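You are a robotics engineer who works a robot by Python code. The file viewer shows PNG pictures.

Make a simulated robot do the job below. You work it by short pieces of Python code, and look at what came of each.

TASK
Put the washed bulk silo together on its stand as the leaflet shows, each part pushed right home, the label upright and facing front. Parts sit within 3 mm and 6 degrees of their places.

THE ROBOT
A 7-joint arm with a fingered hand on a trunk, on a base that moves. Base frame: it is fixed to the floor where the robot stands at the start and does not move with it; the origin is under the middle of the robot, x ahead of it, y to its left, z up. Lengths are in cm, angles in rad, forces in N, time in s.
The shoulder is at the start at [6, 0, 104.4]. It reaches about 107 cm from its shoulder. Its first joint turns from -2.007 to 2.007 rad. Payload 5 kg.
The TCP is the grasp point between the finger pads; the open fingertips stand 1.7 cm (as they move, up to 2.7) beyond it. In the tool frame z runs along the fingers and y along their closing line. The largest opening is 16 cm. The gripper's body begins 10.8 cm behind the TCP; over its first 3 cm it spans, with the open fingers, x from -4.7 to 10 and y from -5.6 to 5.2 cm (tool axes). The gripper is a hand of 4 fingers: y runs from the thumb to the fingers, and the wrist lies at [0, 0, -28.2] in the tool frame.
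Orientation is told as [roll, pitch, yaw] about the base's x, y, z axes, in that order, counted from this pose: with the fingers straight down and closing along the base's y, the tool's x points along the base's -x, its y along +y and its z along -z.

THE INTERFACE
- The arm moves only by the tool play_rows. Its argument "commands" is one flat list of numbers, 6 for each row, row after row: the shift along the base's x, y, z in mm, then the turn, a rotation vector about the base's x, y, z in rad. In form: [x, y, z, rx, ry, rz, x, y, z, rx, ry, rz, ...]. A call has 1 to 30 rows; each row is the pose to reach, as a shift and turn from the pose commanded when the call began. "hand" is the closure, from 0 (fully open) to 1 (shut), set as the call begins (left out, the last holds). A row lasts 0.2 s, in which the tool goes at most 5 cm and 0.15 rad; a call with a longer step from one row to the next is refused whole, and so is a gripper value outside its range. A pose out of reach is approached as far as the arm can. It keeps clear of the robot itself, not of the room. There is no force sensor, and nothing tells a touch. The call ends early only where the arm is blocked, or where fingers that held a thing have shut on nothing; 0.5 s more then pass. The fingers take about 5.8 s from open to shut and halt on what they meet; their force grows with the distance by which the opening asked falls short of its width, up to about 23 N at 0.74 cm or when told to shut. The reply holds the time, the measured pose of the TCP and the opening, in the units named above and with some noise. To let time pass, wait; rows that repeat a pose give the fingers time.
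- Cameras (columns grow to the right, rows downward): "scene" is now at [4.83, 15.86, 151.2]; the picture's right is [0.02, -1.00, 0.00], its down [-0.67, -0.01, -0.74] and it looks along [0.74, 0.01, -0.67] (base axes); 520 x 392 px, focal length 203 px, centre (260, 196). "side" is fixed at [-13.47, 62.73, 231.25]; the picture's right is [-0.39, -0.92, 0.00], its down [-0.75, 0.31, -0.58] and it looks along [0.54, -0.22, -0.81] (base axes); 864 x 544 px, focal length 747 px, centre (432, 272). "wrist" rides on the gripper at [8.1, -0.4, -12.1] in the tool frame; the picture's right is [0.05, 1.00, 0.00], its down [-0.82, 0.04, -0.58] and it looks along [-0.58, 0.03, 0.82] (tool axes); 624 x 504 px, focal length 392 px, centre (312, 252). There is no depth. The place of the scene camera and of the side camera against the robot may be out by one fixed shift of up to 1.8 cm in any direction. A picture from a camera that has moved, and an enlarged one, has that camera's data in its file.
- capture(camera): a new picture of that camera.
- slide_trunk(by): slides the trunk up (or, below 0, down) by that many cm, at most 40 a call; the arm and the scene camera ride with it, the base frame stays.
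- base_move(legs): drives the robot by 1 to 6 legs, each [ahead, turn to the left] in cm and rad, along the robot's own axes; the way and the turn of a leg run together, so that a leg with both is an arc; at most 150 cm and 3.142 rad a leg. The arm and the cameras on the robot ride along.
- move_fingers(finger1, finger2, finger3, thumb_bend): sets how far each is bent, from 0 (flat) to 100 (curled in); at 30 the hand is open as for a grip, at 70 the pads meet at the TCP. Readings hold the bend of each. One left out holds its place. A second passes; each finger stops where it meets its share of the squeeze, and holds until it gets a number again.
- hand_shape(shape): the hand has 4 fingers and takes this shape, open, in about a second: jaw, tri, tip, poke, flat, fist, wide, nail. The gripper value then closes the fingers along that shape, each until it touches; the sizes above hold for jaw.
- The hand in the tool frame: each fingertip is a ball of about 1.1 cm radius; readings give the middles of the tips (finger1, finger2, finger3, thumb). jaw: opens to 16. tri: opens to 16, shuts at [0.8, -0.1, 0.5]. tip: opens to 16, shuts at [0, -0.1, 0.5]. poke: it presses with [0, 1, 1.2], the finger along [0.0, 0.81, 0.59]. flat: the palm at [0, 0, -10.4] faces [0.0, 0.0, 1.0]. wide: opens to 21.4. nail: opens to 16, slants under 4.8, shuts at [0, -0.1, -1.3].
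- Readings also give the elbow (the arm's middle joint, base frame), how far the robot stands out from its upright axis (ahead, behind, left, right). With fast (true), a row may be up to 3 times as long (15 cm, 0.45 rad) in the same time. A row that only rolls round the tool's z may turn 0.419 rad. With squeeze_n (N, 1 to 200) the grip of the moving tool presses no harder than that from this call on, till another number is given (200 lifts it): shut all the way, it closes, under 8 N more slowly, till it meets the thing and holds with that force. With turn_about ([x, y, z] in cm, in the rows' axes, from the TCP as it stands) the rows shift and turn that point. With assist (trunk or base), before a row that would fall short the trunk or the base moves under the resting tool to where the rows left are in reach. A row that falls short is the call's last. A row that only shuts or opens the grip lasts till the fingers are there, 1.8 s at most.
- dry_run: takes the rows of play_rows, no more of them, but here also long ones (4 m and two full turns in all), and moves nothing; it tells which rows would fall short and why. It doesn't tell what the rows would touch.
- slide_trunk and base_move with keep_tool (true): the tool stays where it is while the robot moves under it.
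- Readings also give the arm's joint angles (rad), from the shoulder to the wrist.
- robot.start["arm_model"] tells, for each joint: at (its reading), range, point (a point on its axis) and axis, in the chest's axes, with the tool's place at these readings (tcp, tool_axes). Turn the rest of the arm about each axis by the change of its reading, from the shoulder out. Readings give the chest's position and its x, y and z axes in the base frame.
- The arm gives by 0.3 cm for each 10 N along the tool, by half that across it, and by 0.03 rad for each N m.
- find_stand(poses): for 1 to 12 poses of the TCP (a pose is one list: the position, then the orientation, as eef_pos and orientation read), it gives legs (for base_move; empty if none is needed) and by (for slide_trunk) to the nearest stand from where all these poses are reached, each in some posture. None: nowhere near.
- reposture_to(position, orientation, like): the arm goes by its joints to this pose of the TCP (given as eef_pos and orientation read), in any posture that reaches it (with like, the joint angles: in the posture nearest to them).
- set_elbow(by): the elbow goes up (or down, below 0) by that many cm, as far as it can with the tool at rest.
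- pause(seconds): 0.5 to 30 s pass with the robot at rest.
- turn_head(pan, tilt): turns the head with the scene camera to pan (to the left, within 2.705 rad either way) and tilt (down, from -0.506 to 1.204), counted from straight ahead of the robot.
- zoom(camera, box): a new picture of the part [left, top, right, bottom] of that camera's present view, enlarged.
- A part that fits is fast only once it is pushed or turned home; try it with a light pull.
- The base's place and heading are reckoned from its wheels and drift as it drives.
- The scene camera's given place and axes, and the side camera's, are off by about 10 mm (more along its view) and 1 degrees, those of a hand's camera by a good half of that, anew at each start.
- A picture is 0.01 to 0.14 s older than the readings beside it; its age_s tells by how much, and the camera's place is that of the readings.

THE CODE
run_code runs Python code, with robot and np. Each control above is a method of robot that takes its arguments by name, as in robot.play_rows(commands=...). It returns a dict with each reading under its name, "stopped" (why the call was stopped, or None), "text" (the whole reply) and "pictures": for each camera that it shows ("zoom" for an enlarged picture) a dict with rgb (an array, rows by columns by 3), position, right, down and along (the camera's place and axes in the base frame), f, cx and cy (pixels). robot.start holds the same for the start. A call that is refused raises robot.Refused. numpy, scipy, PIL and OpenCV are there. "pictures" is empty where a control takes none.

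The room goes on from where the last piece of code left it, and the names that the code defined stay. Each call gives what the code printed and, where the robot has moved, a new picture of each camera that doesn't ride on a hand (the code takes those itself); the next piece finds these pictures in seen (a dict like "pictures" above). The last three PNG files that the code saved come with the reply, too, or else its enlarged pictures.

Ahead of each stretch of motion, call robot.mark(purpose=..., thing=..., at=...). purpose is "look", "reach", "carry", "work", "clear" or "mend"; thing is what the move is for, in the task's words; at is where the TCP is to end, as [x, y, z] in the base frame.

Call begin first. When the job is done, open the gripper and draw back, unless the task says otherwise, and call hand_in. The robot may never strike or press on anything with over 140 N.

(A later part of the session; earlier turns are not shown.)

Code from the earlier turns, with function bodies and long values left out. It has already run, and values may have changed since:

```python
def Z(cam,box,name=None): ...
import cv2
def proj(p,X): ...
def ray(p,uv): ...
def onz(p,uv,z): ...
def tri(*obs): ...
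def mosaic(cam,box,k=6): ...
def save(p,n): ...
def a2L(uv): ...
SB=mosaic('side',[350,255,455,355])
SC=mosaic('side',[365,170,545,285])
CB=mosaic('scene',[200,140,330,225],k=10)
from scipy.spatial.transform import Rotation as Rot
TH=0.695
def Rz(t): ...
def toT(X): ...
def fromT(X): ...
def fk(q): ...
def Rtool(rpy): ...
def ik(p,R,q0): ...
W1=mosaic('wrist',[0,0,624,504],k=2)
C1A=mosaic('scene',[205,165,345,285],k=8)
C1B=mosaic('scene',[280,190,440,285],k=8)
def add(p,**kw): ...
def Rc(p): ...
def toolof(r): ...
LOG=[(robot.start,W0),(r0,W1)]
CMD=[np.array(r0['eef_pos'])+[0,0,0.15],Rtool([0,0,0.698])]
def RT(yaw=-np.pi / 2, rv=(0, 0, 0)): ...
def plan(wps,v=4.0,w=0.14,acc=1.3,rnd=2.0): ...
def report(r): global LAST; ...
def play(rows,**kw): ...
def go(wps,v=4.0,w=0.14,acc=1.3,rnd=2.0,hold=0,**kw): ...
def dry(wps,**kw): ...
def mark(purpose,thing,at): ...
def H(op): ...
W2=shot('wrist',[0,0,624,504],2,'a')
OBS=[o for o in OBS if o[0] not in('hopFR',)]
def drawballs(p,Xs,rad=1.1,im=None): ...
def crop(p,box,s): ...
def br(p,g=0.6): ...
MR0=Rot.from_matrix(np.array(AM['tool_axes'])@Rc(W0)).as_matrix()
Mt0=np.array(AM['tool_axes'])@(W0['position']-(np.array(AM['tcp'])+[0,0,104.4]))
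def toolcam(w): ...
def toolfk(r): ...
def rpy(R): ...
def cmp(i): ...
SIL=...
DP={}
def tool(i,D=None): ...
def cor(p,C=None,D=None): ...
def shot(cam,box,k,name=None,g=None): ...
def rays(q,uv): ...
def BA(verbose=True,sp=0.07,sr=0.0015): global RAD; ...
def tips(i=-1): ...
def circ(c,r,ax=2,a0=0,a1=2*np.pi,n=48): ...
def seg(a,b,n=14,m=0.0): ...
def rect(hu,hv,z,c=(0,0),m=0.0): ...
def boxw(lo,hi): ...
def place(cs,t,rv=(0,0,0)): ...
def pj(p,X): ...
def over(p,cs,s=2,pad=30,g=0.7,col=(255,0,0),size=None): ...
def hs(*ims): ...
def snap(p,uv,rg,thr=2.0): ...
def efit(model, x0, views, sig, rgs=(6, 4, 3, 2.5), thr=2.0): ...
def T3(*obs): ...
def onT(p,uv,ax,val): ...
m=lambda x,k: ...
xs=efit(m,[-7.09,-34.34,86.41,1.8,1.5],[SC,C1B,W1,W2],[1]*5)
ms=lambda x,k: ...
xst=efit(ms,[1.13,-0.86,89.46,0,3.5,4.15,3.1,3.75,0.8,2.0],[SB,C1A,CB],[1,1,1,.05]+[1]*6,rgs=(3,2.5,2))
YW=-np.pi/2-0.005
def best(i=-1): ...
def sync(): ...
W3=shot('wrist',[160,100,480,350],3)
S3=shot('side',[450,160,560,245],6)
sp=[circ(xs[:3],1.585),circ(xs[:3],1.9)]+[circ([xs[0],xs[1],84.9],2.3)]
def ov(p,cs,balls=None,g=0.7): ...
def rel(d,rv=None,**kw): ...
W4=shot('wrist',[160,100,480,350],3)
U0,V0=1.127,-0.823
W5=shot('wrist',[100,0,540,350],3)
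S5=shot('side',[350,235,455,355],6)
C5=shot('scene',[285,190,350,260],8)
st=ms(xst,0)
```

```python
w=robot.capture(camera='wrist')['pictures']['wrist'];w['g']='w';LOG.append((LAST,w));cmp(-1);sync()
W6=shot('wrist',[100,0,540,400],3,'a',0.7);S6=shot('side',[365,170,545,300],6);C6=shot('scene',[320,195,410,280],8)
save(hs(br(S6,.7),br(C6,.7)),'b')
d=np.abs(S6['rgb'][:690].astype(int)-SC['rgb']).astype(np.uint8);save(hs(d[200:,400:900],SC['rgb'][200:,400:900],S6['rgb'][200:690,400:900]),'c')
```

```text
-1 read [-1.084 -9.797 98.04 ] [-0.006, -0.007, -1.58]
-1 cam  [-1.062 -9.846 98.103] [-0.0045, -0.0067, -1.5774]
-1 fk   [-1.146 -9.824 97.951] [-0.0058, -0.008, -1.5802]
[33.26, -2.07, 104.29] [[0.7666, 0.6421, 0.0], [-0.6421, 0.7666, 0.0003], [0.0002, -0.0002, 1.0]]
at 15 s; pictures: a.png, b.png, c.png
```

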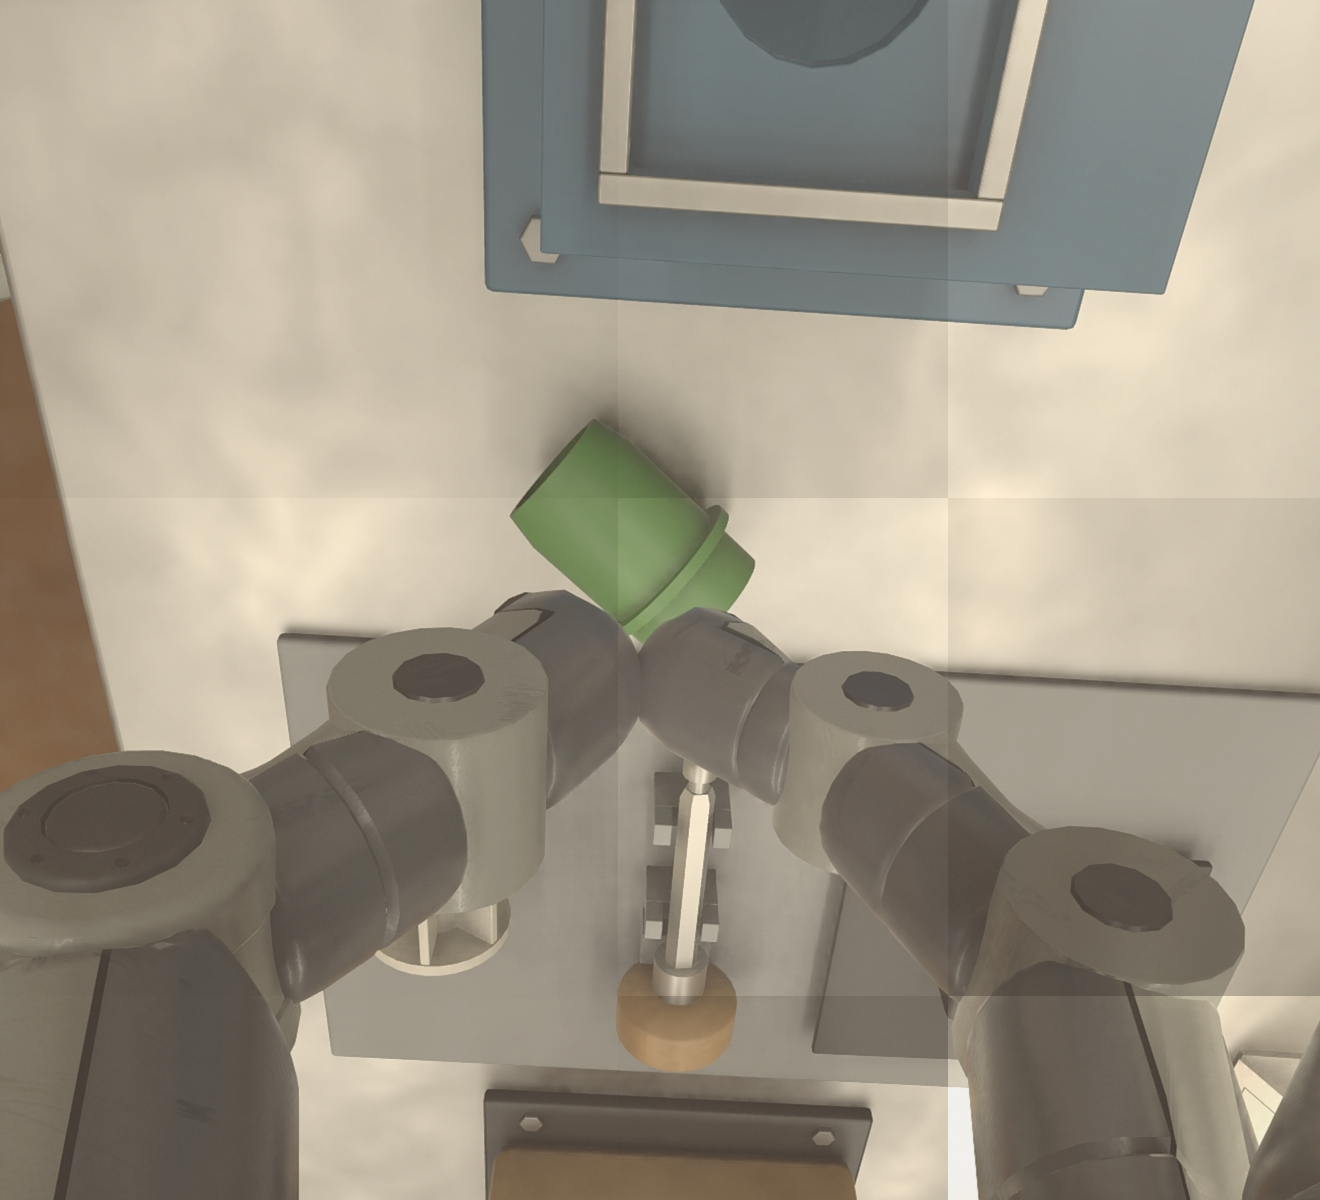

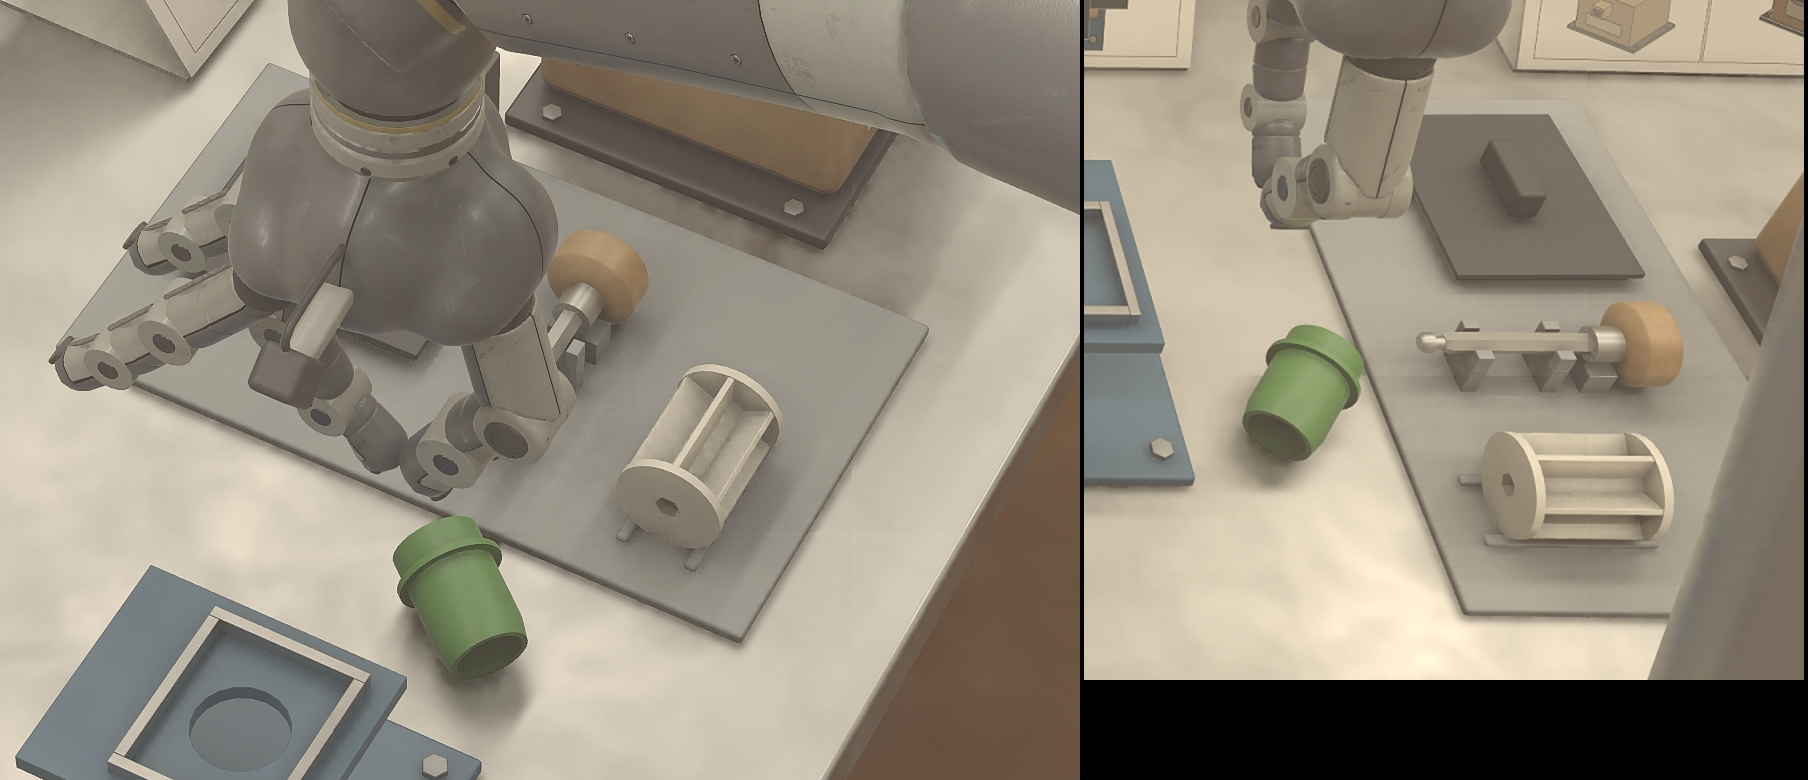

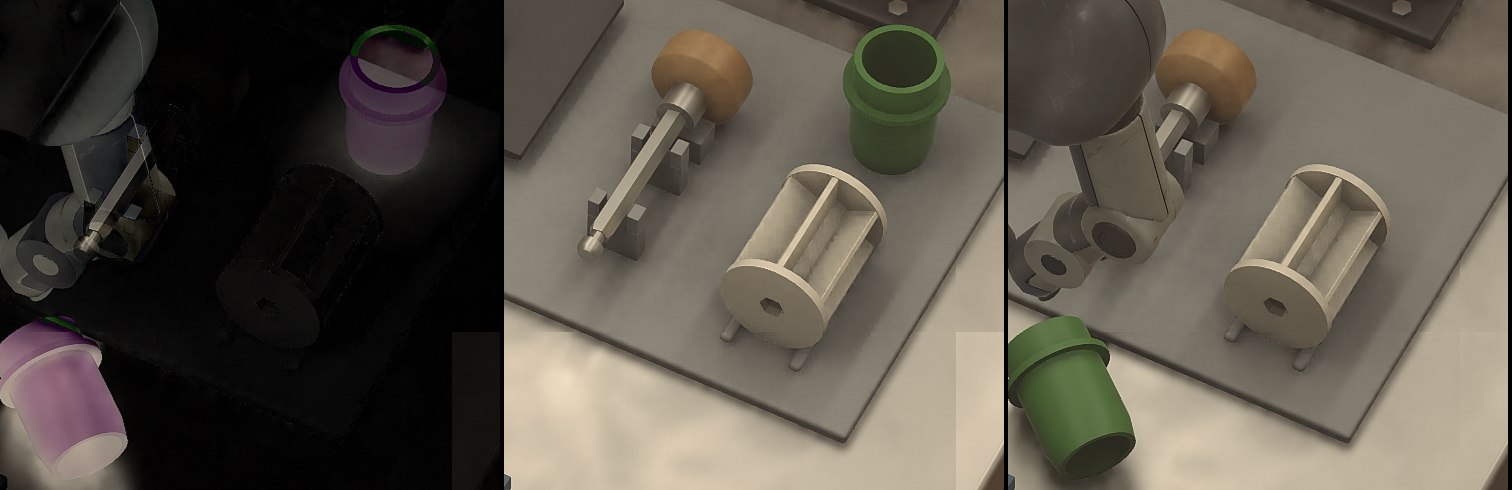

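```python
add(W6,rimFR=(599,203),rimBR=(997,229),plFR=(541,253),plBR=(1164,293),mbF=(531,1124),mbB=(823,1138),lidFR=(813,1053),mrFR=(331,1055),mrFL=(278,636))
OBS=[o for o in OBS if o[0] not in('spout','clip','hFR')]
for p in(SC,C1B,CB,W1,W2,W3):
    x=efit(lambda x,k:[circ(x[:3],1.585)],xs[:3],[p],[1]*3,rgs=(12,6,3) if p is W3 else (3,2));add(p,spout=tuple(pj(p,x)))
add(W3,mbF=(581,563))
SIL+=[(W3,1,[(637,400),(650,358),(680,329),(645,435)]),(W3,3,[(287,375),(275,327),(245,297),(278,412)])]
P1=BA(False)
for k in('spout','rotL','axtip','mrFL','mlFR','hBR','mbF','mbB'):print(k,toT(P1[k]))
xst=efit(ms,xst,[SB,C1A,CB],[1,1,1,.05]+[1]*6,rgs=(5,3,2));U0,V0=xst[:2]
def axR(az,el):
    z=np.array([np.cos(el)*np.cos(az),np.cos(el)*np.sin(az),np.sin(el)]);y=np.array([-np.sin(az),np.cos(az),0]);return np.c_[np.cross(y,z),y,z]
def cylsil(p,a,b,r):
    a=np.array(a,float);b=np.array(b,float);o=toT(cor(p)['position']);z=(b-a)/np.linalg.norm(b-a);d=o-a;d-=z*(d@z);D=np.linalg.norm(d);d/=D;e=np.cross(z,d);c=r/D;s=np.sqrt(1-c*c)
    return [seg(a+r*(c*d+k*s*e),b+r*(c*d+k*s*e)) for k in(1,-1)]
def spoutw(x,p):
    R=axR(x[3],x[4]);t=np.array(x[:3]);z=R[:,2]  # t: top centre, z: to the top
    cs=[c@R.T+t for c in(circ((0,0,0),1.9),circ((0,0,-1.4),2.3),circ((0,0,-1.7),2.3),circ((0,0,-5.9),1.63))]
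    return cs+cylsil(p,t-z*.1,t-z*1.2,1.9)+cylsil(p,t-z*2.2,t-z*5,1.9)
tb,e=T3((W6,(552,468)),(S6,(492,656)),(C6,(195,437)));print(tb,e)
tt,e=T3((W6,(702,622)),(S6,(433,548)),(C6,(230,352)));print(tt,e)
d=tt-tb;xl=np.r_[tt,np.arctan2(d[1],d[0]),np.arcsin(d[2]/np.linalg.norm(d))];print(xl,np.linalg.norm(d))
V=[W6,S6,C6]
xl=efit(lambda x,k:spoutw(x,V[k]),xl,V,[1,1,1,.3,.3],rgs=(8,6,4,3,2),thr=3)
save(hs(*[over(p,spoutw(xl,p),size=550) for p in V]),'a');save(over(W6,ms(xst,0),size=700),'b')
```

```text
fit [ -7.094 -34.232  86.508] [(48, 0.05)]
fit [ -7.136 -34.308  86.455] [(48, 0.01)]
fit [ -6.939 -34.502  86.239] [(48, 0.06)]
fit [ -7.018 -34.458  86.245] [(48, 0.01)]
fit [ -7.057 -34.466  86.261] [(48, 0.04)]
fit [ -6.967 -34.538  86.379] [(48, 0.07)]
side [-0.301 -0.194  0.304  0.008 -0.001 -0.004]
c0 [-0.563 -0.527  1.986  0.004  0.003  0.01 ]
c1 [ 0.247 -0.589  2.124  0.003  0.004  0.014]
w [-0.043  0.387 -1.34   0.005  0.    -0.01 ]
1 [ 0.081  0.007 -0.066 -0.     0.     0.   ]
3 [ 0.054 -0.049  0.089  0.001 -0.    -0.002]
4 [-0.045  0.007 -0.025  0.     0.     0.   ]
7 [-0.101  0.03   0.011 -0.001  0.     0.001]
rad [1.062 1.212] sil [-0.02, 0.0, -0.0, 0.02, 0.03, -0.0, -0.04, -0.04, -0.02, 0.0, 0.01, 0.0, 0.01, 0.01, 0.0]
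spout [ -6.983 -34.489  86.339]
rotL [ -6.979 -22.401  83.093]
axtip [  1.052 -21.621  83.137]
mrFL [-11.893 -19.429  80.433]
mlFR [-11.616  14.722  80.436]
hBR [-1.761 26.965 89.115]
mbF [ -4.13  -41.439  81.06 ]
mbB [  7.89  -41.5    81.067]
fit [ 1.223 -0.98  89.593 -0.007  3.449  4.157  2.99   3.694  0.796  1.978] [(160, 0.06), (160, 0.25), (158, 0.2)]
[ -3.552 -13.191  81.561] [0.06, 0.01, 0.06]
[  0.728 -16.309  82.778] [0.48, 0.14, 0.34]
[  0.728 -16.309  82.778  -0.63    0.226] 5.432425050424858
fit [  0.919 -16.645  82.534  -0.67    0.173] [(123, 0.56), (148, 0.49), (167, 0.49)]
at 15 s; pictures: a.png, b.png
```

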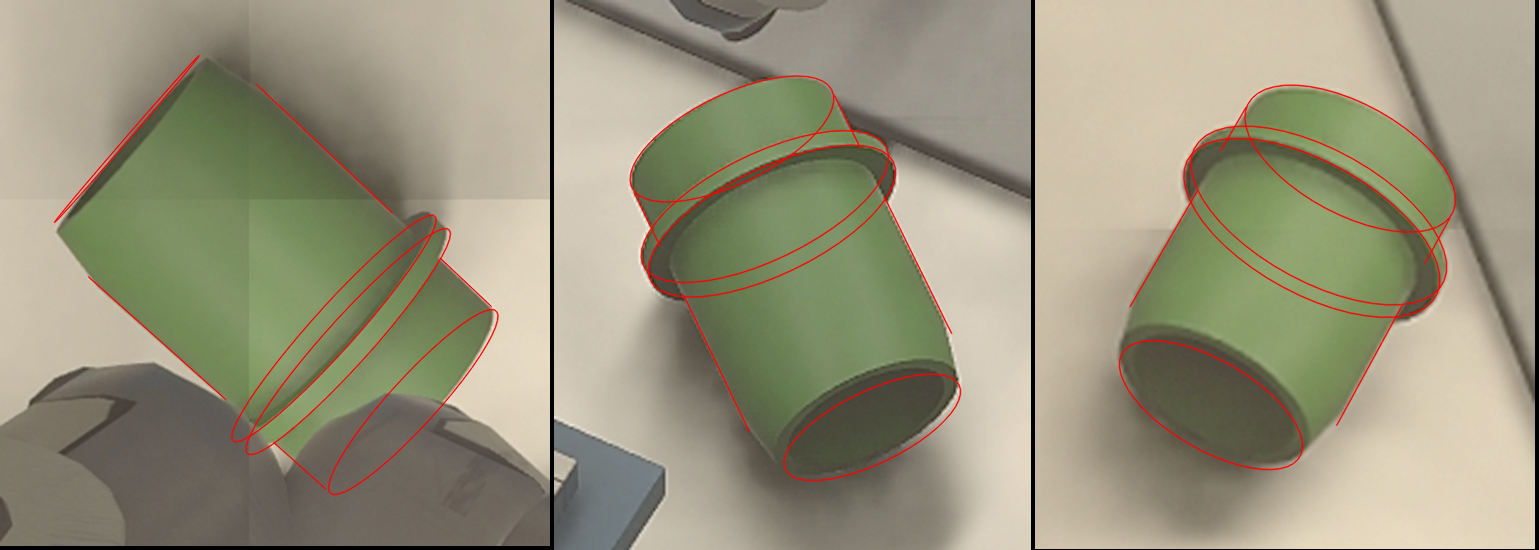

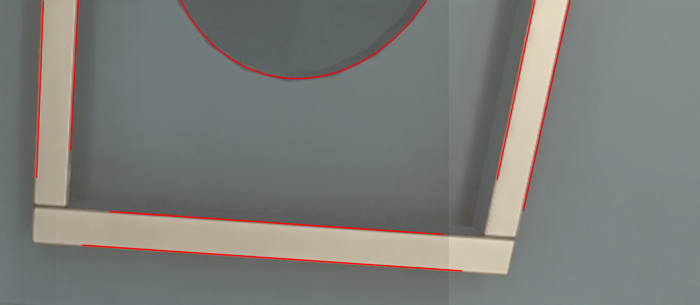

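```python
def spoutw(x,p,Ls=5.8):
    R=axR(x[3],x[4]);t=np.array(x[:3]);z=R[:,2]
    cs=[c@R.T+t for c in(circ((0,0,0),1.9),circ((0,0,-1.4),2.3),circ((0,0,-1.7),2.3),circ((0,0,-Ls),1.68))]
    return cs+cylsil(p,t-z*.1,t-z*1.2,1.9)+cylsil(p,t-z*2.2,t-z*4.8,1.9)
xl=efit(lambda x,k:spoutw(x,V[k]),[0.9,-16.63,82.5,-.67,.155],V,[1,1,1,.3,.3],rgs=(4,3,2),thr=3)
save(hs(*[over(p,spoutw(xl,p),size=450) for p in V]),'a')
A=axR(xl[3],xl[4]);pin=xl[:3]-2.75*A[:,2];print(pin)
be=np.radians(7)
Rp=RT(xl[3]-np.pi,A[:,1]*be);RpT=Rz(TH).T@Rp;print(RpT)
tp=pin-RpT@np.array([0,-0.1,0.45]);print(tp)
wp1=[(tp-RpT[:,2]*12,Rp),(tp,Rp)]
dry(wp1)
def chain(wps):
    rows=[np.r_[(fromT(p)-CMD[0])*10,Rot.from_matrix(R@CMD[1].T).as_rotvec()] for p,R in wps]
    print(robot.dry_run(commands=[float(x) for x in np.ravel(rows)])['text'])
Rup=Rot.from_rotvec(-A[:,1]*(np.pi/2-xl[4])).as_matrix();print(Rup@A[:,2])
def ikpath(wps,n=6):
    q=np.array(LAST['joint angles']);p0,R0=CMD;Ac=np.array(LAST['chest axes']).T;c=np.array(LAST['chest position'])
    for p,R in wps:
        p=fromT(p);rv=Rot.from_matrix(R@R0.T).as_rotvec()
        for s in np.linspace(0,1,n+1)[1:]:
            q,e=ik(Ac.T@(p0+(p-p0)*s-c),Ac.T@Rot.from_rotvec(rv*s).as_matrix()@R0,q);print('  ',q,round(e,2))
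        p0,R0=p,R
for az in(1.57,1.0):
    Rf=Rz(TH)@Rz(az-xl[3])@Rup@RpT;print(Rz(TH).T@Rf,np.linalg.norm(Rot.from_matrix(Rf@Rp.T).as_rotvec()))
    w_=wp1+[(tp+[0,0,8],Rp),((U0,V0-3,96),Rf),((U0,V0,91),Rf)]
    chain(w_);ikpath(w_,3)
```

```text
fit [  0.894 -16.626  82.525  -0.673   0.155] [(140, 0.49), (174, 0.48), (168, 0.31)]
[ -1.231 -14.933  82.099]
[[ 0.776 -0.623 -0.095]
 [-0.619 -0.782  0.076]
 [-0.122 -0.    -0.993]]
[ -1.251 -15.045  82.546]
23 every row is in reach
fingertips at the last pose, as now bent (base frame): [[89.8, 6.9, 83.3], [86.4, 18.0, 81.8], [83.9, 6.5, 84.2], [86.4, 20.1, 82.1]]
[-0. -0.  1.]
[[ 0.     1.     0.001]
 [ 0.274 -0.001  0.962]
 [ 0.962  0.    -0.274]] 2.468762510780315
every row is in reach
fingertips at the last pose, as now bent (base frame): [[88.8, 38.7, 94.2], [79.6, 32.3, 90.8], [90.2, 37.5, 88.4], [78.2, 30.8, 90.9]]
   [ 0.287  0.319 -0.     1.736 -0.403  1.342  0.099] 0.0
   [ 0.332  0.383  0.     1.676 -0.401  1.391  0.773] 0.0
   [ 0.387  0.435 -0.     1.634 -0.365  1.408  1.441] 0.0
   [ 0.385  0.468 -0.     1.693 -0.322  1.294  1.48 ] 0.0
   [ 0.382  0.51  -0.     1.741 -0.283  1.183  1.515] 0.0
   [ 0.38   0.56   0.     1.779 -0.246  1.077  1.547] 0.0
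   [ 0.38   0.519  0.     1.766 -0.268  1.142  1.529] 0.0
   [ 0.38   0.481 -0.     1.749 -0.292  1.21   1.51 ] 0.0
   [ 0.38   0.446  0.     1.726 -0.317  1.279  1.489] 0.0
   [0.544 0.322 0.    1.953 0.324 1.082 0.379] 0.0
   [ 0.661  0.504 -0.     1.875  0.502  1.54  -0.764] 0.0
   [ 0.594  0.797  0.     1.552  0.175  2.196 -1.699] 0.0
   [ 0.58   0.814 -0.     1.573  0.209  2.149 -1.696] 0.0
   [ 0.566  0.833  0.     1.591  0.242  2.104 -1.695] 0.0
   [ 0.552  0.853 -0.     1.606  0.274  2.062 -1.695] 0.0
[[ 0.148  0.841  0.52 ]
 [ 0.231 -0.54   0.809]
 [ 0.962  0.    -0.274]] 2.0730555390872887
every row is in reach
fingertips at the last pose, as now bent (base frame): [[91.3, 32.5, 94.2], [80.2, 32.0, 90.8], [91.8, 30.7, 88.4], [78.1, 31.5, 90.9]]
   [ 0.287  0.319 -0.     1.736 -0.403  1.342  0.099] 0.0
   [ 0.332  0.383  0.     1.676 -0.401  1.391  0.773] 0.0
   [ 0.387  0.435 -0.     1.634 -0.365  1.408  1.441] 0.0
   [ 0.385  0.468 -0.     1.693 -0.322  1.294  1.48 ] 0.0
   [ 0.382  0.51  -0.     1.741 -0.283  1.183  1.515] 0.0
   [ 0.38   0.56   0.     1.779 -0.246  1.077  1.547] 0.0
   [ 0.38   0.519  0.     1.766 -0.268  1.142  1.529] 0.0
   [ 0.38   0.481 -0.     1.749 -0.292  1.21   1.51 ] 0.0
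   [ 0.38   0.446  0.     1.726 -0.317  1.279  1.489] 0.0
   [0.484 0.223 0.    2.072 0.359 0.827 0.649] 0.0
   [ 0.645  0.278  0.     2.199  0.949  1.088 -0.644] 0.0
   [ 0.692  0.541  0.     2.061  0.822  1.669 -1.53 ] 0.0
   [ 0.675  0.568 -0.     2.079  0.854  1.645 -1.563] 0.0
   [ 0.658  0.597 -0.     2.095  0.888  1.622 -1.596] 0.0
   [ 0.64   0.628  0.     2.108  0.921  1.602 -1.631] 0.0
at 15 s; pictures: scene, side, a.png
```

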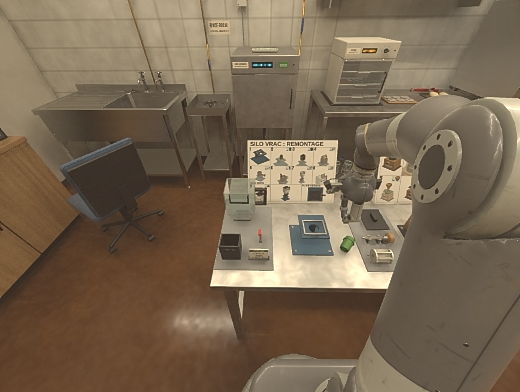

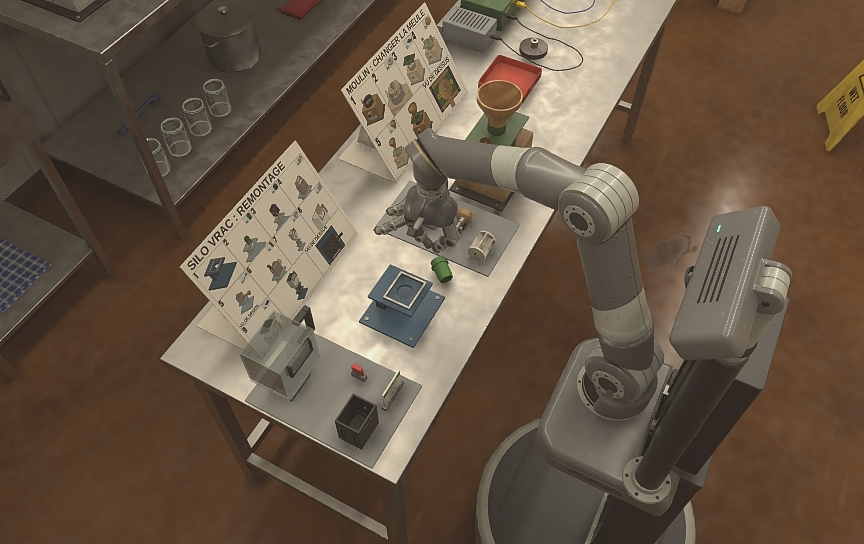

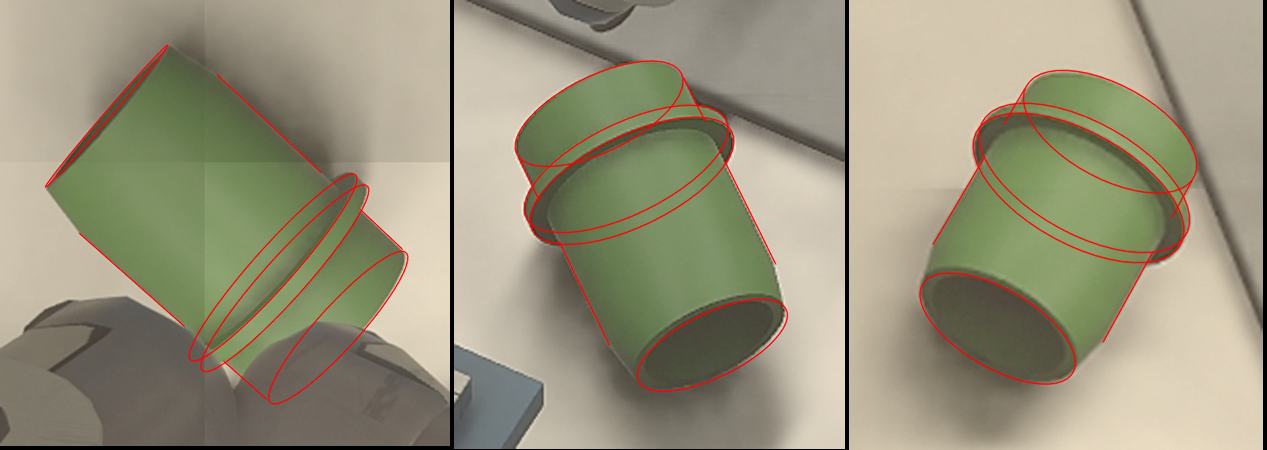

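```python
mark('mend','spout',tp)
report(robot.move_fingers(finger1=56,finger2=57,finger3=56,thumb_bend=57))
go([(tp-RpT[:,2]*12,Rp),(tp-RpT[:,2]*3,Rp)],squeeze_n=5)
cmp(-1)
W7=shot('wrist',[100,0,540,400],2.5);S7=shot('side',[365,170,545,300],6);C7=shot('scene',[300,195,410,280],8)
save(ov(W7,spoutw(xl,W7),[0,1,2,3]),'a');save(hs(ov(S7,[],[0,1,2,3]),ov(C7,[],[0,1,2,3])),'b')
x=efit(lambda x,k:spoutw(x,W7),xl,[W7],[1,1,1,.01,.01],rgs=(8,6,4,3,2),thr=3);print(x-xl,toT(tips()))
```

```text
stop None | T [-1.077 -9.79  98.04 ] cmd [-1.062 -9.846 98.103] rot err [ 0.002  0.001 -0.002] open 12.03 clock 16.7
  tips [[3.0, 9.96, 0.27], [-0.03, 1.78, 0.4], [-3.02, 10.21, 0.17], [-0.01, -3.21, 0.37]] bend [23.0, 67.0, 21.0, 60.0] q [0.183, 0.255, -0.087, 1.796, -0.344, 1.292, -0.627] chest z 104.29
stop None | T [ -0.992 -15.199  85.46 ] cmd [ -0.965 -15.273  85.524] rot err [-0.002  0.002 -0.001] open 10.34 clock 21.6
  tips [[2.95, 7.21, 1.17], [-0.02, 3.83, 0.67], [-2.99, 6.84, 1.34], [0.04, -4.12, 0.38]] bend [38.0, 56.0, 40.0, 56.0] q [0.03, 0.565, -0.452, 1.752, -0.017, 1.194, 1.302] chest z 104.29
-1 read [ -0.992 -15.199  85.46 ] [0.003, -0.122, 2.4672]
-1 cam  [ -1.219 -15.322  85.46 ] [0.0033, -0.1225, 2.4687]
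-1 fk   [ -0.947 -15.18   85.444] [0.0024, -0.1225, 2.4677]
[33.25, -2.05, 104.29] [[0.7666, 0.6422, 0.0], [-0.6422, 0.7666, 0.0], [0.0, 0.0001, 1.0]]
fit [  0.779 -16.728  82.454  -0.685   0.1  ] [(107, 0.52)]
[-0.115 -0.102 -0.07  -0.012 -0.056] [[ -3.535 -22.7    83.962]
 [ -3.686 -18.256  84.81 ]
 [ -7.931 -18.724  84.518]
 [  1.342 -12.095  85.065]]
at 22 s; pictures: scene, side, a.png, b.png
```

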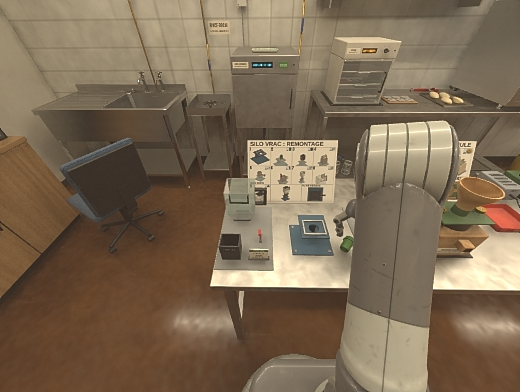

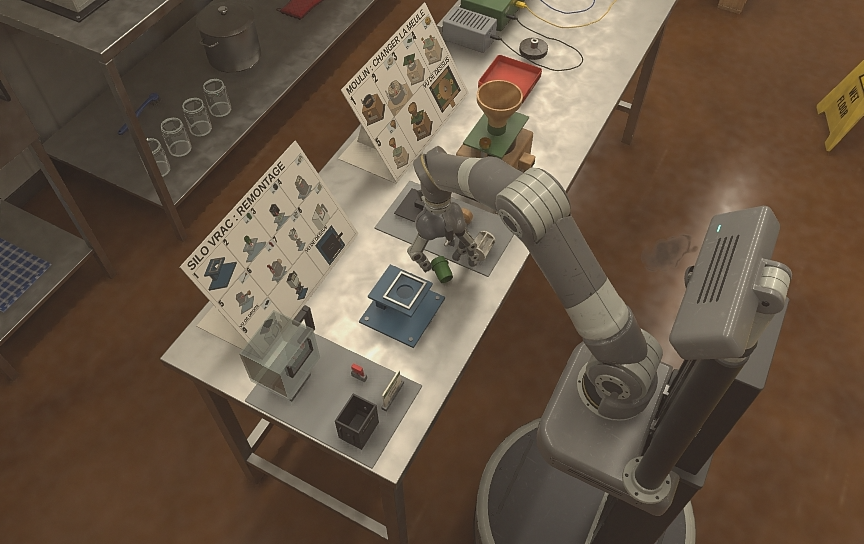

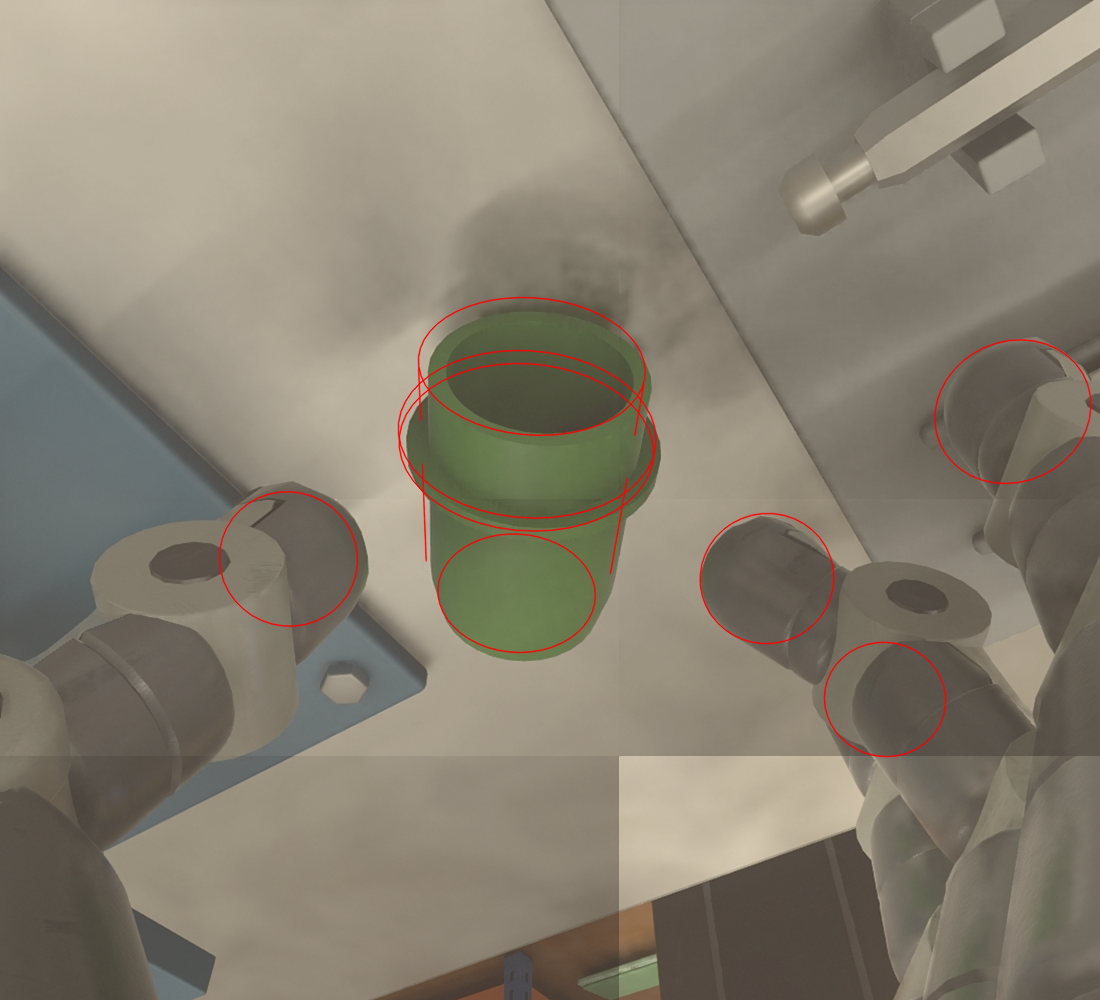

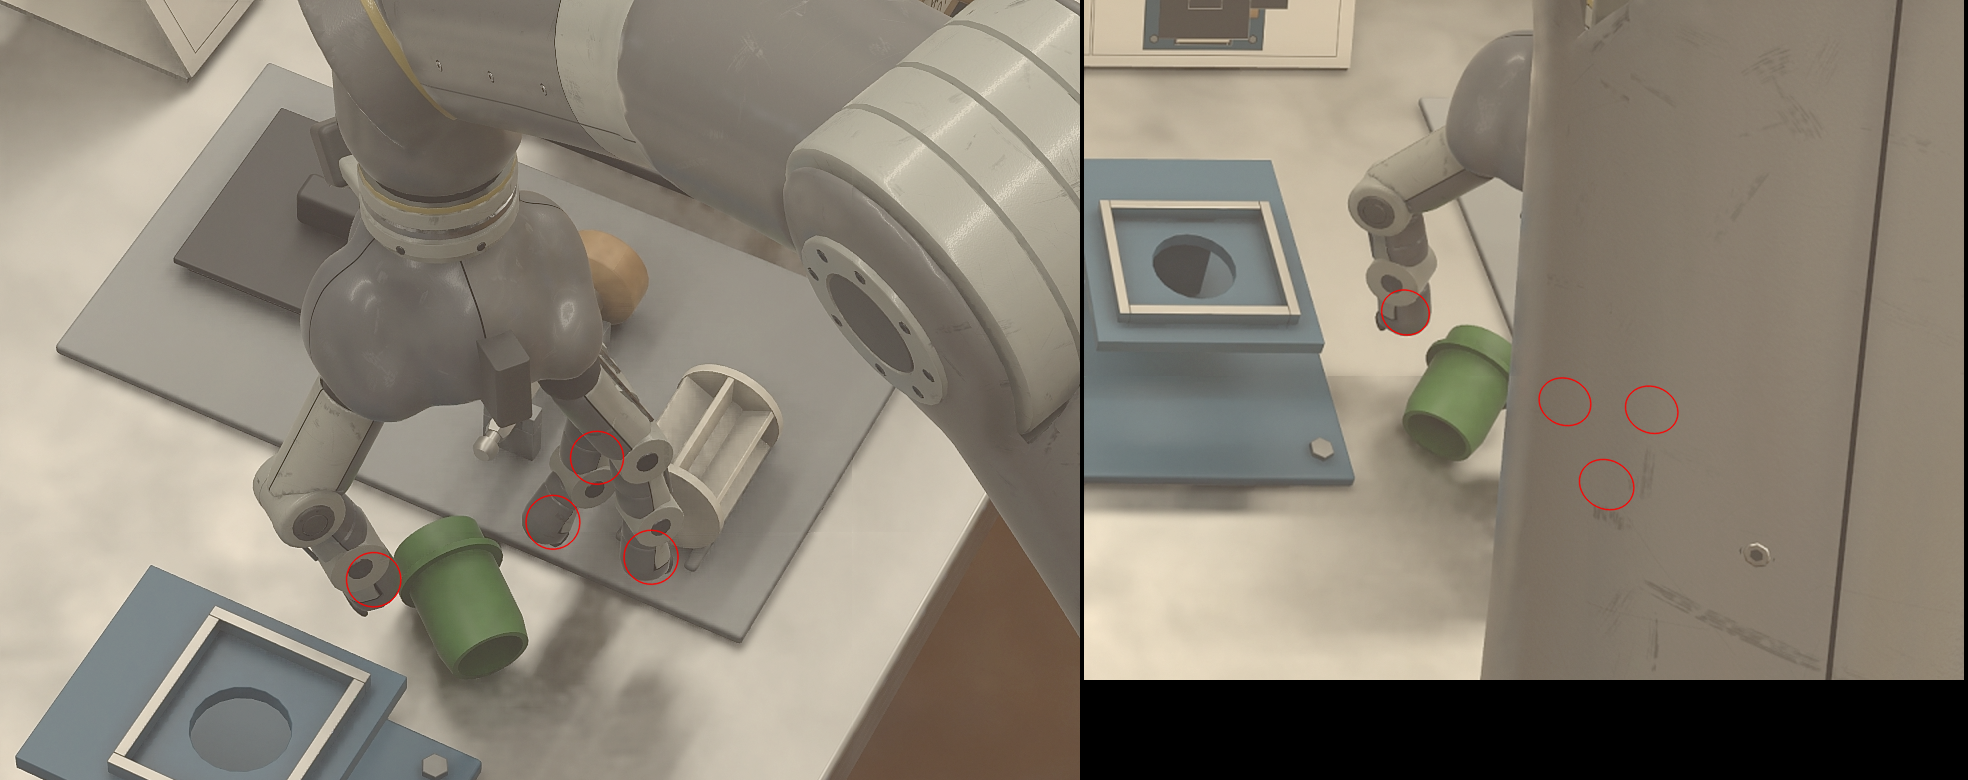

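```python
report(robot.pause(seconds=1.5))
for i in (0,1,3,4,5,7,9,10):
    rr,w=LOG[i];t1,R1=toolof(rr);t2,R2=toolfk(rr);print(i,(w['position']-t1)@R1,(w['position']-t2)@R2,Rot.from_matrix(R1.T@Rc(w)@MR0.T).as_rotvec()*1000,toT(t1)-toT(t2))
```

```text
stop None | T [ -0.984 -15.206  85.46 ] cmd [ -0.965 -15.273  85.524] rot err [-0.002  0.002 -0.001] open 9.12 clock 23.1
  tips [[3.08, 6.08, 1.21], [-0.02, 3.83, 0.67], [-2.99, 6.38, 1.33], [0.04, -4.12, 0.38]] bend [44.0, 56.0, 42.0, 56.0] q [0.03, 0.565, -0.452, 1.752, -0.017, 1.192, 1.302] chest z 104.29
0 [  8.004  -0.451 -12.156] [  8.096  -0.614 -12.285] [3.1   2.    0.105] [-0.141 -0.076  0.15 ]
1 [  8.036  -0.543 -12.341] [  8.216  -0.53  -12.371] [ 0.279 -2.02  -1.584] [-0.173  0.017  0.036]
3 [  8.137  -0.414 -11.999] [  8.066  -0.498 -12.146] [-0.82  -2.086 -1.58 ] [-0.097 -0.063  0.141]
4 [  7.992  -0.483 -12.266] [  8.006  -0.437 -12.215] [ 0.15   0.414 -0.258] [ 0.035  0.006 -0.047]
5 [  8.036  -0.408 -12.077] [  8.131  -0.485 -12.248] [-1.631 -1.451 -0.864] [-0.086  0.093  0.174]
7 [  8.013  -0.527 -12.203] [  8.027  -0.465 -12.301] [-1.51   0.321 -2.595] [0.062 0.027 0.089]
9 [  7.973  -0.29  -12.121] [  7.943  -0.25  -12.138] [-0.487 -0.507 -1.463] [-0.045 -0.019  0.016]
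10 [  7.964  -0.301 -12.11 ] [  7.918  -0.257 -12.122] [-0.472  0.058 -1.411] [-0.065  0.011  0.028]
at 23 s; pictures: scene, side
```

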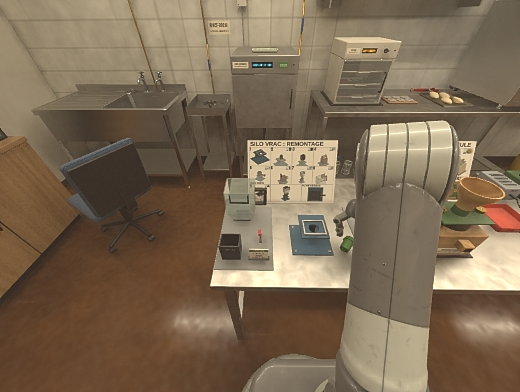

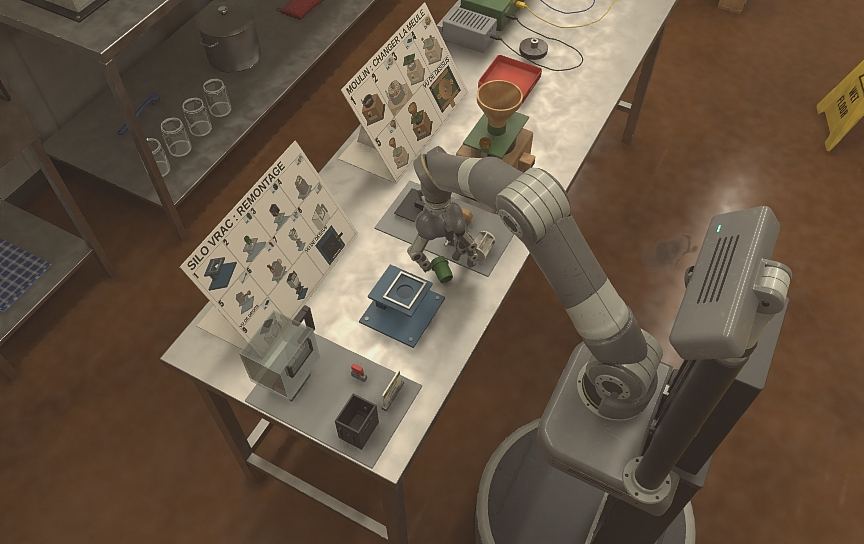

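```python
go([(tp-RpT[:,2]*1.2,Rp)],v=0.4,squeeze_n=200)
cmp(-1)
idx=(0,1,3,4,5,7,9,11)
Mt_old=Mt0.copy();MR_old=MR0.copy()
Mt0=np.mean([[(LOG[i][1]['position']-t)@R for t,R in(toolof(LOG[i][0]),)] for i in idx],(0,1));MR0=Rot.from_matrix([toolof(LOG[i][0])[1].T@Rc(LOG[i][1]) for i in idx]).mean().as_matrix()
FKO=np.mean([toolof(LOG[i][0])[0]-toolfk(LOG[i][0])[0] for i in idx],0);print(Mt0,FKO)
_bc={}
def best(i=-1):
    i=i%len(LOG)
    if i not in _bc:
        rr,w=LOG[i];L=[toolof(rr),toolcam(w),toolfk(rr)]
        _bc[i]=(np.average([L[0][0],L[1][0],L[2][0]+FKO],0,[1,1,1.5]),Rot.from_matrix([l[1] for l in L]).mean().as_matrix())
    return _bc[i]
def tool(i,D=None):
    t,R=best(i);d=(DP if D is None else D).get(i)
    if d is None: return t,R
    return t+d[:3],Rot.from_rotvec(d[3:]).as_matrix()@R
add(W7,boltFR=(343,687))
W8=shot('wrist',[100,0,540,400],2.5);S8=shot('side',[365,170,545,300],6)
P1=BA(False)
xl=efit(lambda x,k:spoutw(x,V[k]),xl,V,[1,1,1,.3,.3],rgs=(4,3,2),thr=3)
save(ov(W8,spoutw(xl,W8),[0,1,2,3]),'a');save(ov(S8,[],[0,1,2,3]),'b');print(toT(tips()))
```

```text
stop None | T [ -1.219 -15.035  83.71 ] cmd [ -1.136 -15.136  83.737] rot err [-0.002  0.002 -0.001] open 7.21 clock 24.6
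  tips [[3.07, 4.16, 0.65], [-0.02, 3.83, 0.67], [-2.94, 4.54, 0.97], [0.04, -4.12, 0.38]] bend [55.0, 56.0, 52.0, 56.0] q [0.033, 0.586, -0.445, 1.772, 0.012, 1.147, 1.307] chest z 104.29
-1 read [ -1.219 -15.035  83.71 ] [0.003, -0.122, 2.4672]
-1 cam  [ -1.309 -15.234  83.767] [0.0034, -0.1222, 2.4696]
-1 fk   [ -1.207 -15.039  83.658] [0.0031, -0.1224, 2.467]
[33.25, -2.05, 104.29] [[0.7666, 0.6422, 0.0], [-0.6422, 0.7666, 0.0], [0.0, 0.0, 1.0]]
[  8.038  -0.43  -12.17 ] [-0.043 -0.038  0.076]
side [-0.526 -0.195  0.463  0.008  0.    -0.002]
c0 [-0.725 -0.49   2.071  0.004  0.004  0.011]
c1 [ 0.169 -0.583  2.248  0.003  0.005  0.015]
w [-0.112  0.332 -1.328  0.004 -0.    -0.009]
1 [0.05  0.011 0.007 0.    0.    0.   ]
3 [ 0.032 -0.007  0.013  0.     0.    -0.001]
4 [-0.037 -0.001 -0.024  0.     0.     0.   ]
7 [-0.038  0.057  0.007 -0.001  0.     0.001]
9 [-0.01  -0.065 -0.001 -0.     0.     0.   ]
rad [1.055 1.22 ] sil [-0.02, 0.01, -0.0, 0.02, 0.03, 0.0, -0.03, -0.03, -0.02, 0.01, 0.01, 0.0, 0.0, 0.0, 0.0]
fit [  0.862 -16.613  82.497  -0.675   0.156] [(141, 0.53), (171, 0.49), (167, 0.39)]
[[ -1.519 -20.184  82.72 ]
 [ -3.711 -18.01   83.075]
 [ -6.448 -16.734  83.135]
 [  1.324 -11.856  83.331]]
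at 25 s; pictures: scene, side, a.png, b.png
```

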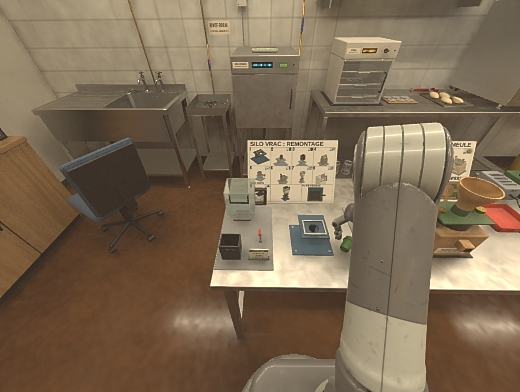

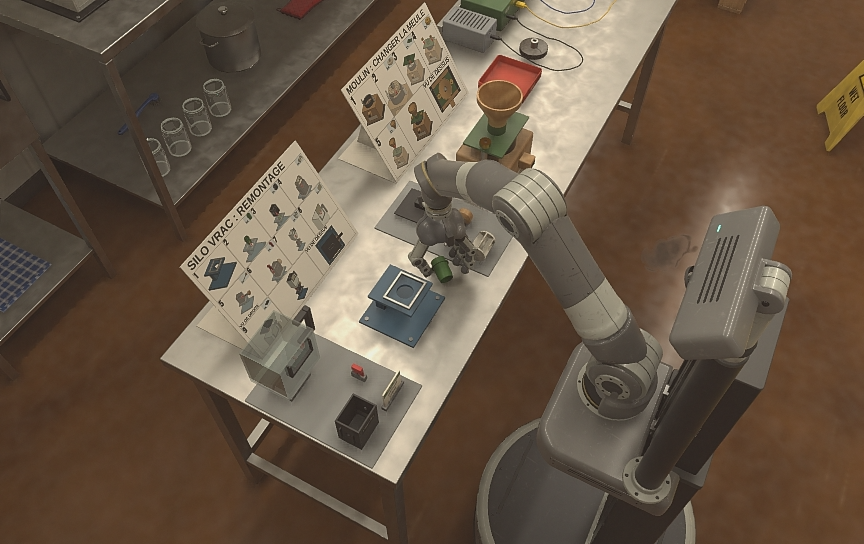

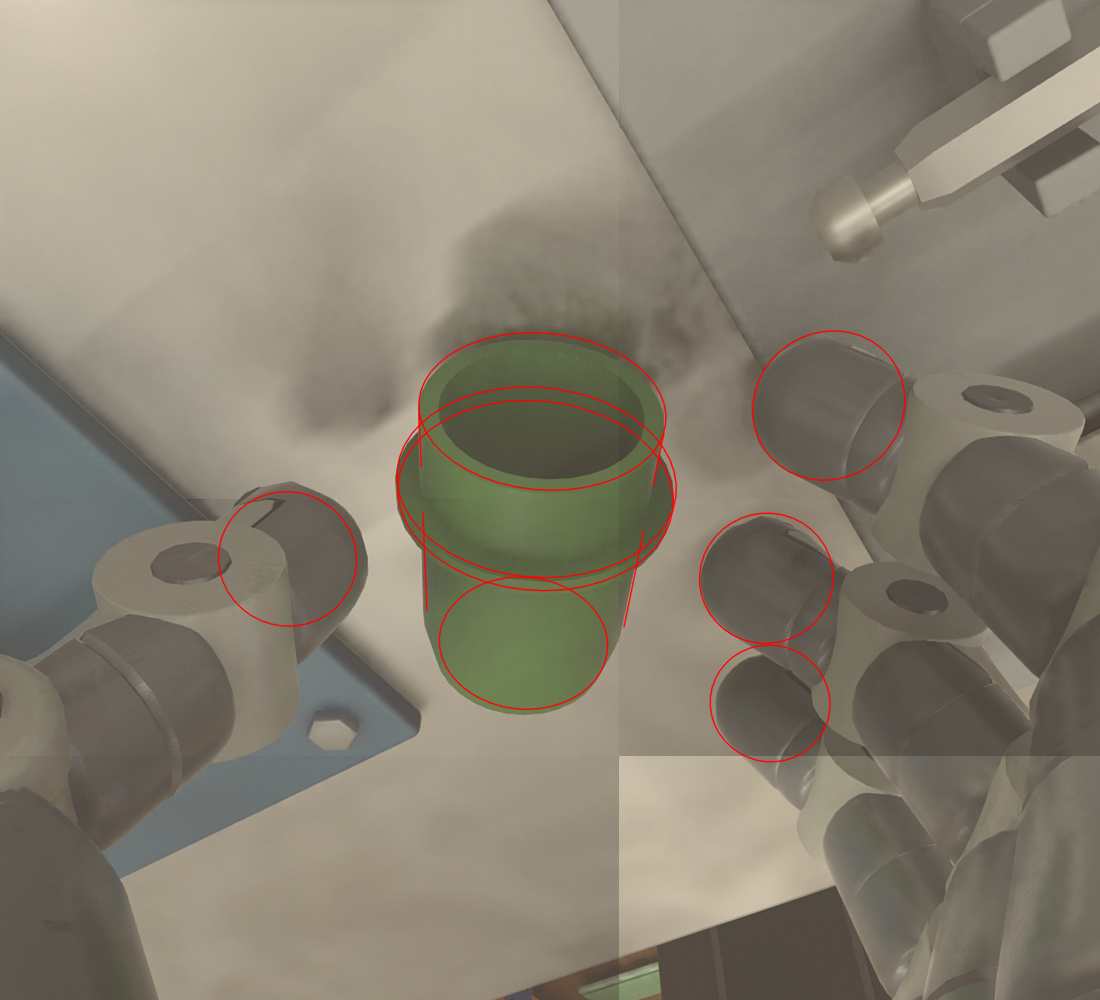

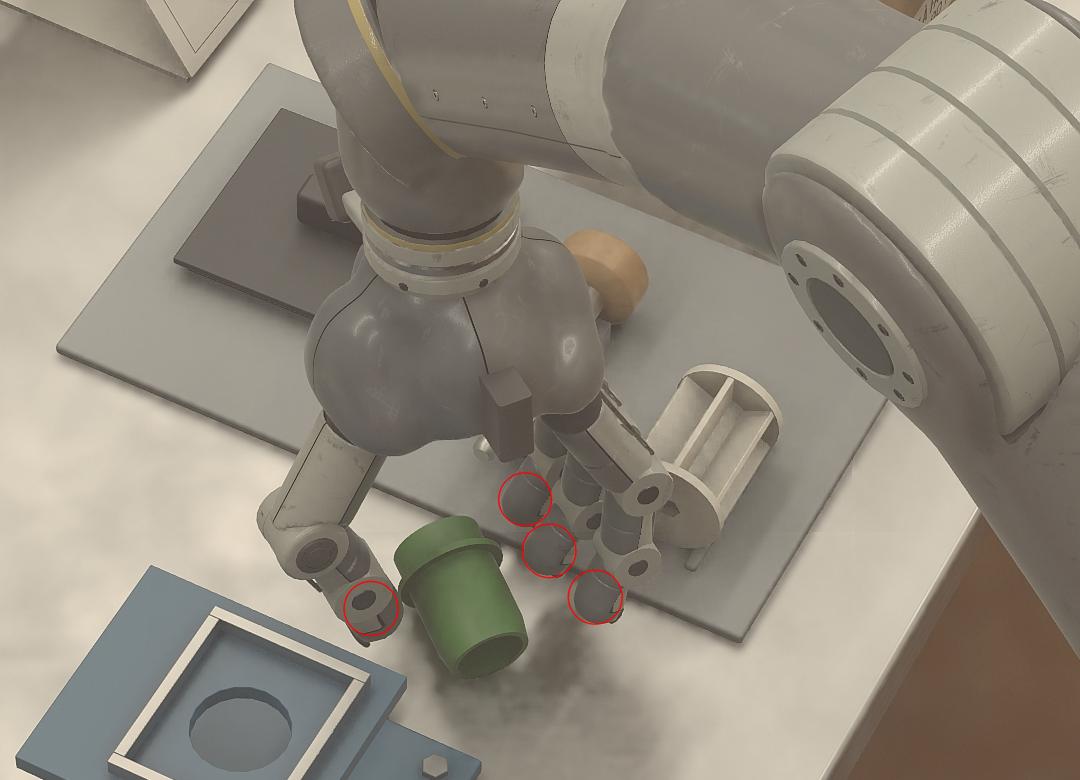

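```python
rel(RpT[:,2]*1.17+[-0.04,0.0,0],v=0.6,squeeze_n=6)
print(toT(tips()))
report(robot.move_fingers(finger2=70,thumb_bend=70))
print(toT(tips()))
W9=shot('wrist',[160,100,480,380],2.5);save(ov(W9,spoutw(xl,W9),[0,1,2,3]),'a')
```

```text
stop None | T [ -1.355 -14.948  82.86 ] cmd [ -1.288 -15.047  82.576] rot err [-0.005  0.002 -0.003] open 6.97 clock 25.7
  tips [[2.95, 3.93, 0.63], [-0.02, 3.83, 0.67], [-3.02, 3.88, 0.61], [0.04, -4.12, 0.38]] bend [56.0, 56.0, 56.0, 56.0] q [0.033, 0.597, -0.443, 1.784, 0.028, 1.119, 1.311] chest z 104.3
[[ -1.669 -19.856  81.845]
 [ -3.911 -17.93   82.161]
 [ -6.259 -16.11   82.581]
 [  1.134 -11.783  82.405]]
stop None | T [ -1.349 -14.941  82.86 ] cmd [ -1.288 -15.047  82.576] rot err [-0.005  0.002 -0.003] open 6.27 clock 27.0
  tips [[2.95, 3.93, 0.63], [0.04, 3.26, 0.88], [-3.02, 3.88, 0.61], [-0.01, -3.32, 0.75]] bend [56.0, 58.0, 56.0, 63.0] q [0.031, 0.597, -0.443, 1.784, 0.028, 1.119, 1.312] chest z 104.29
[[ -1.646 -19.806  81.841]
 [ -3.506 -17.458  81.938]
 [ -6.237 -16.061  82.576]
 [  0.581 -12.3    82.04 ]]
at 27 s; pictures: scene, side, a.png
```

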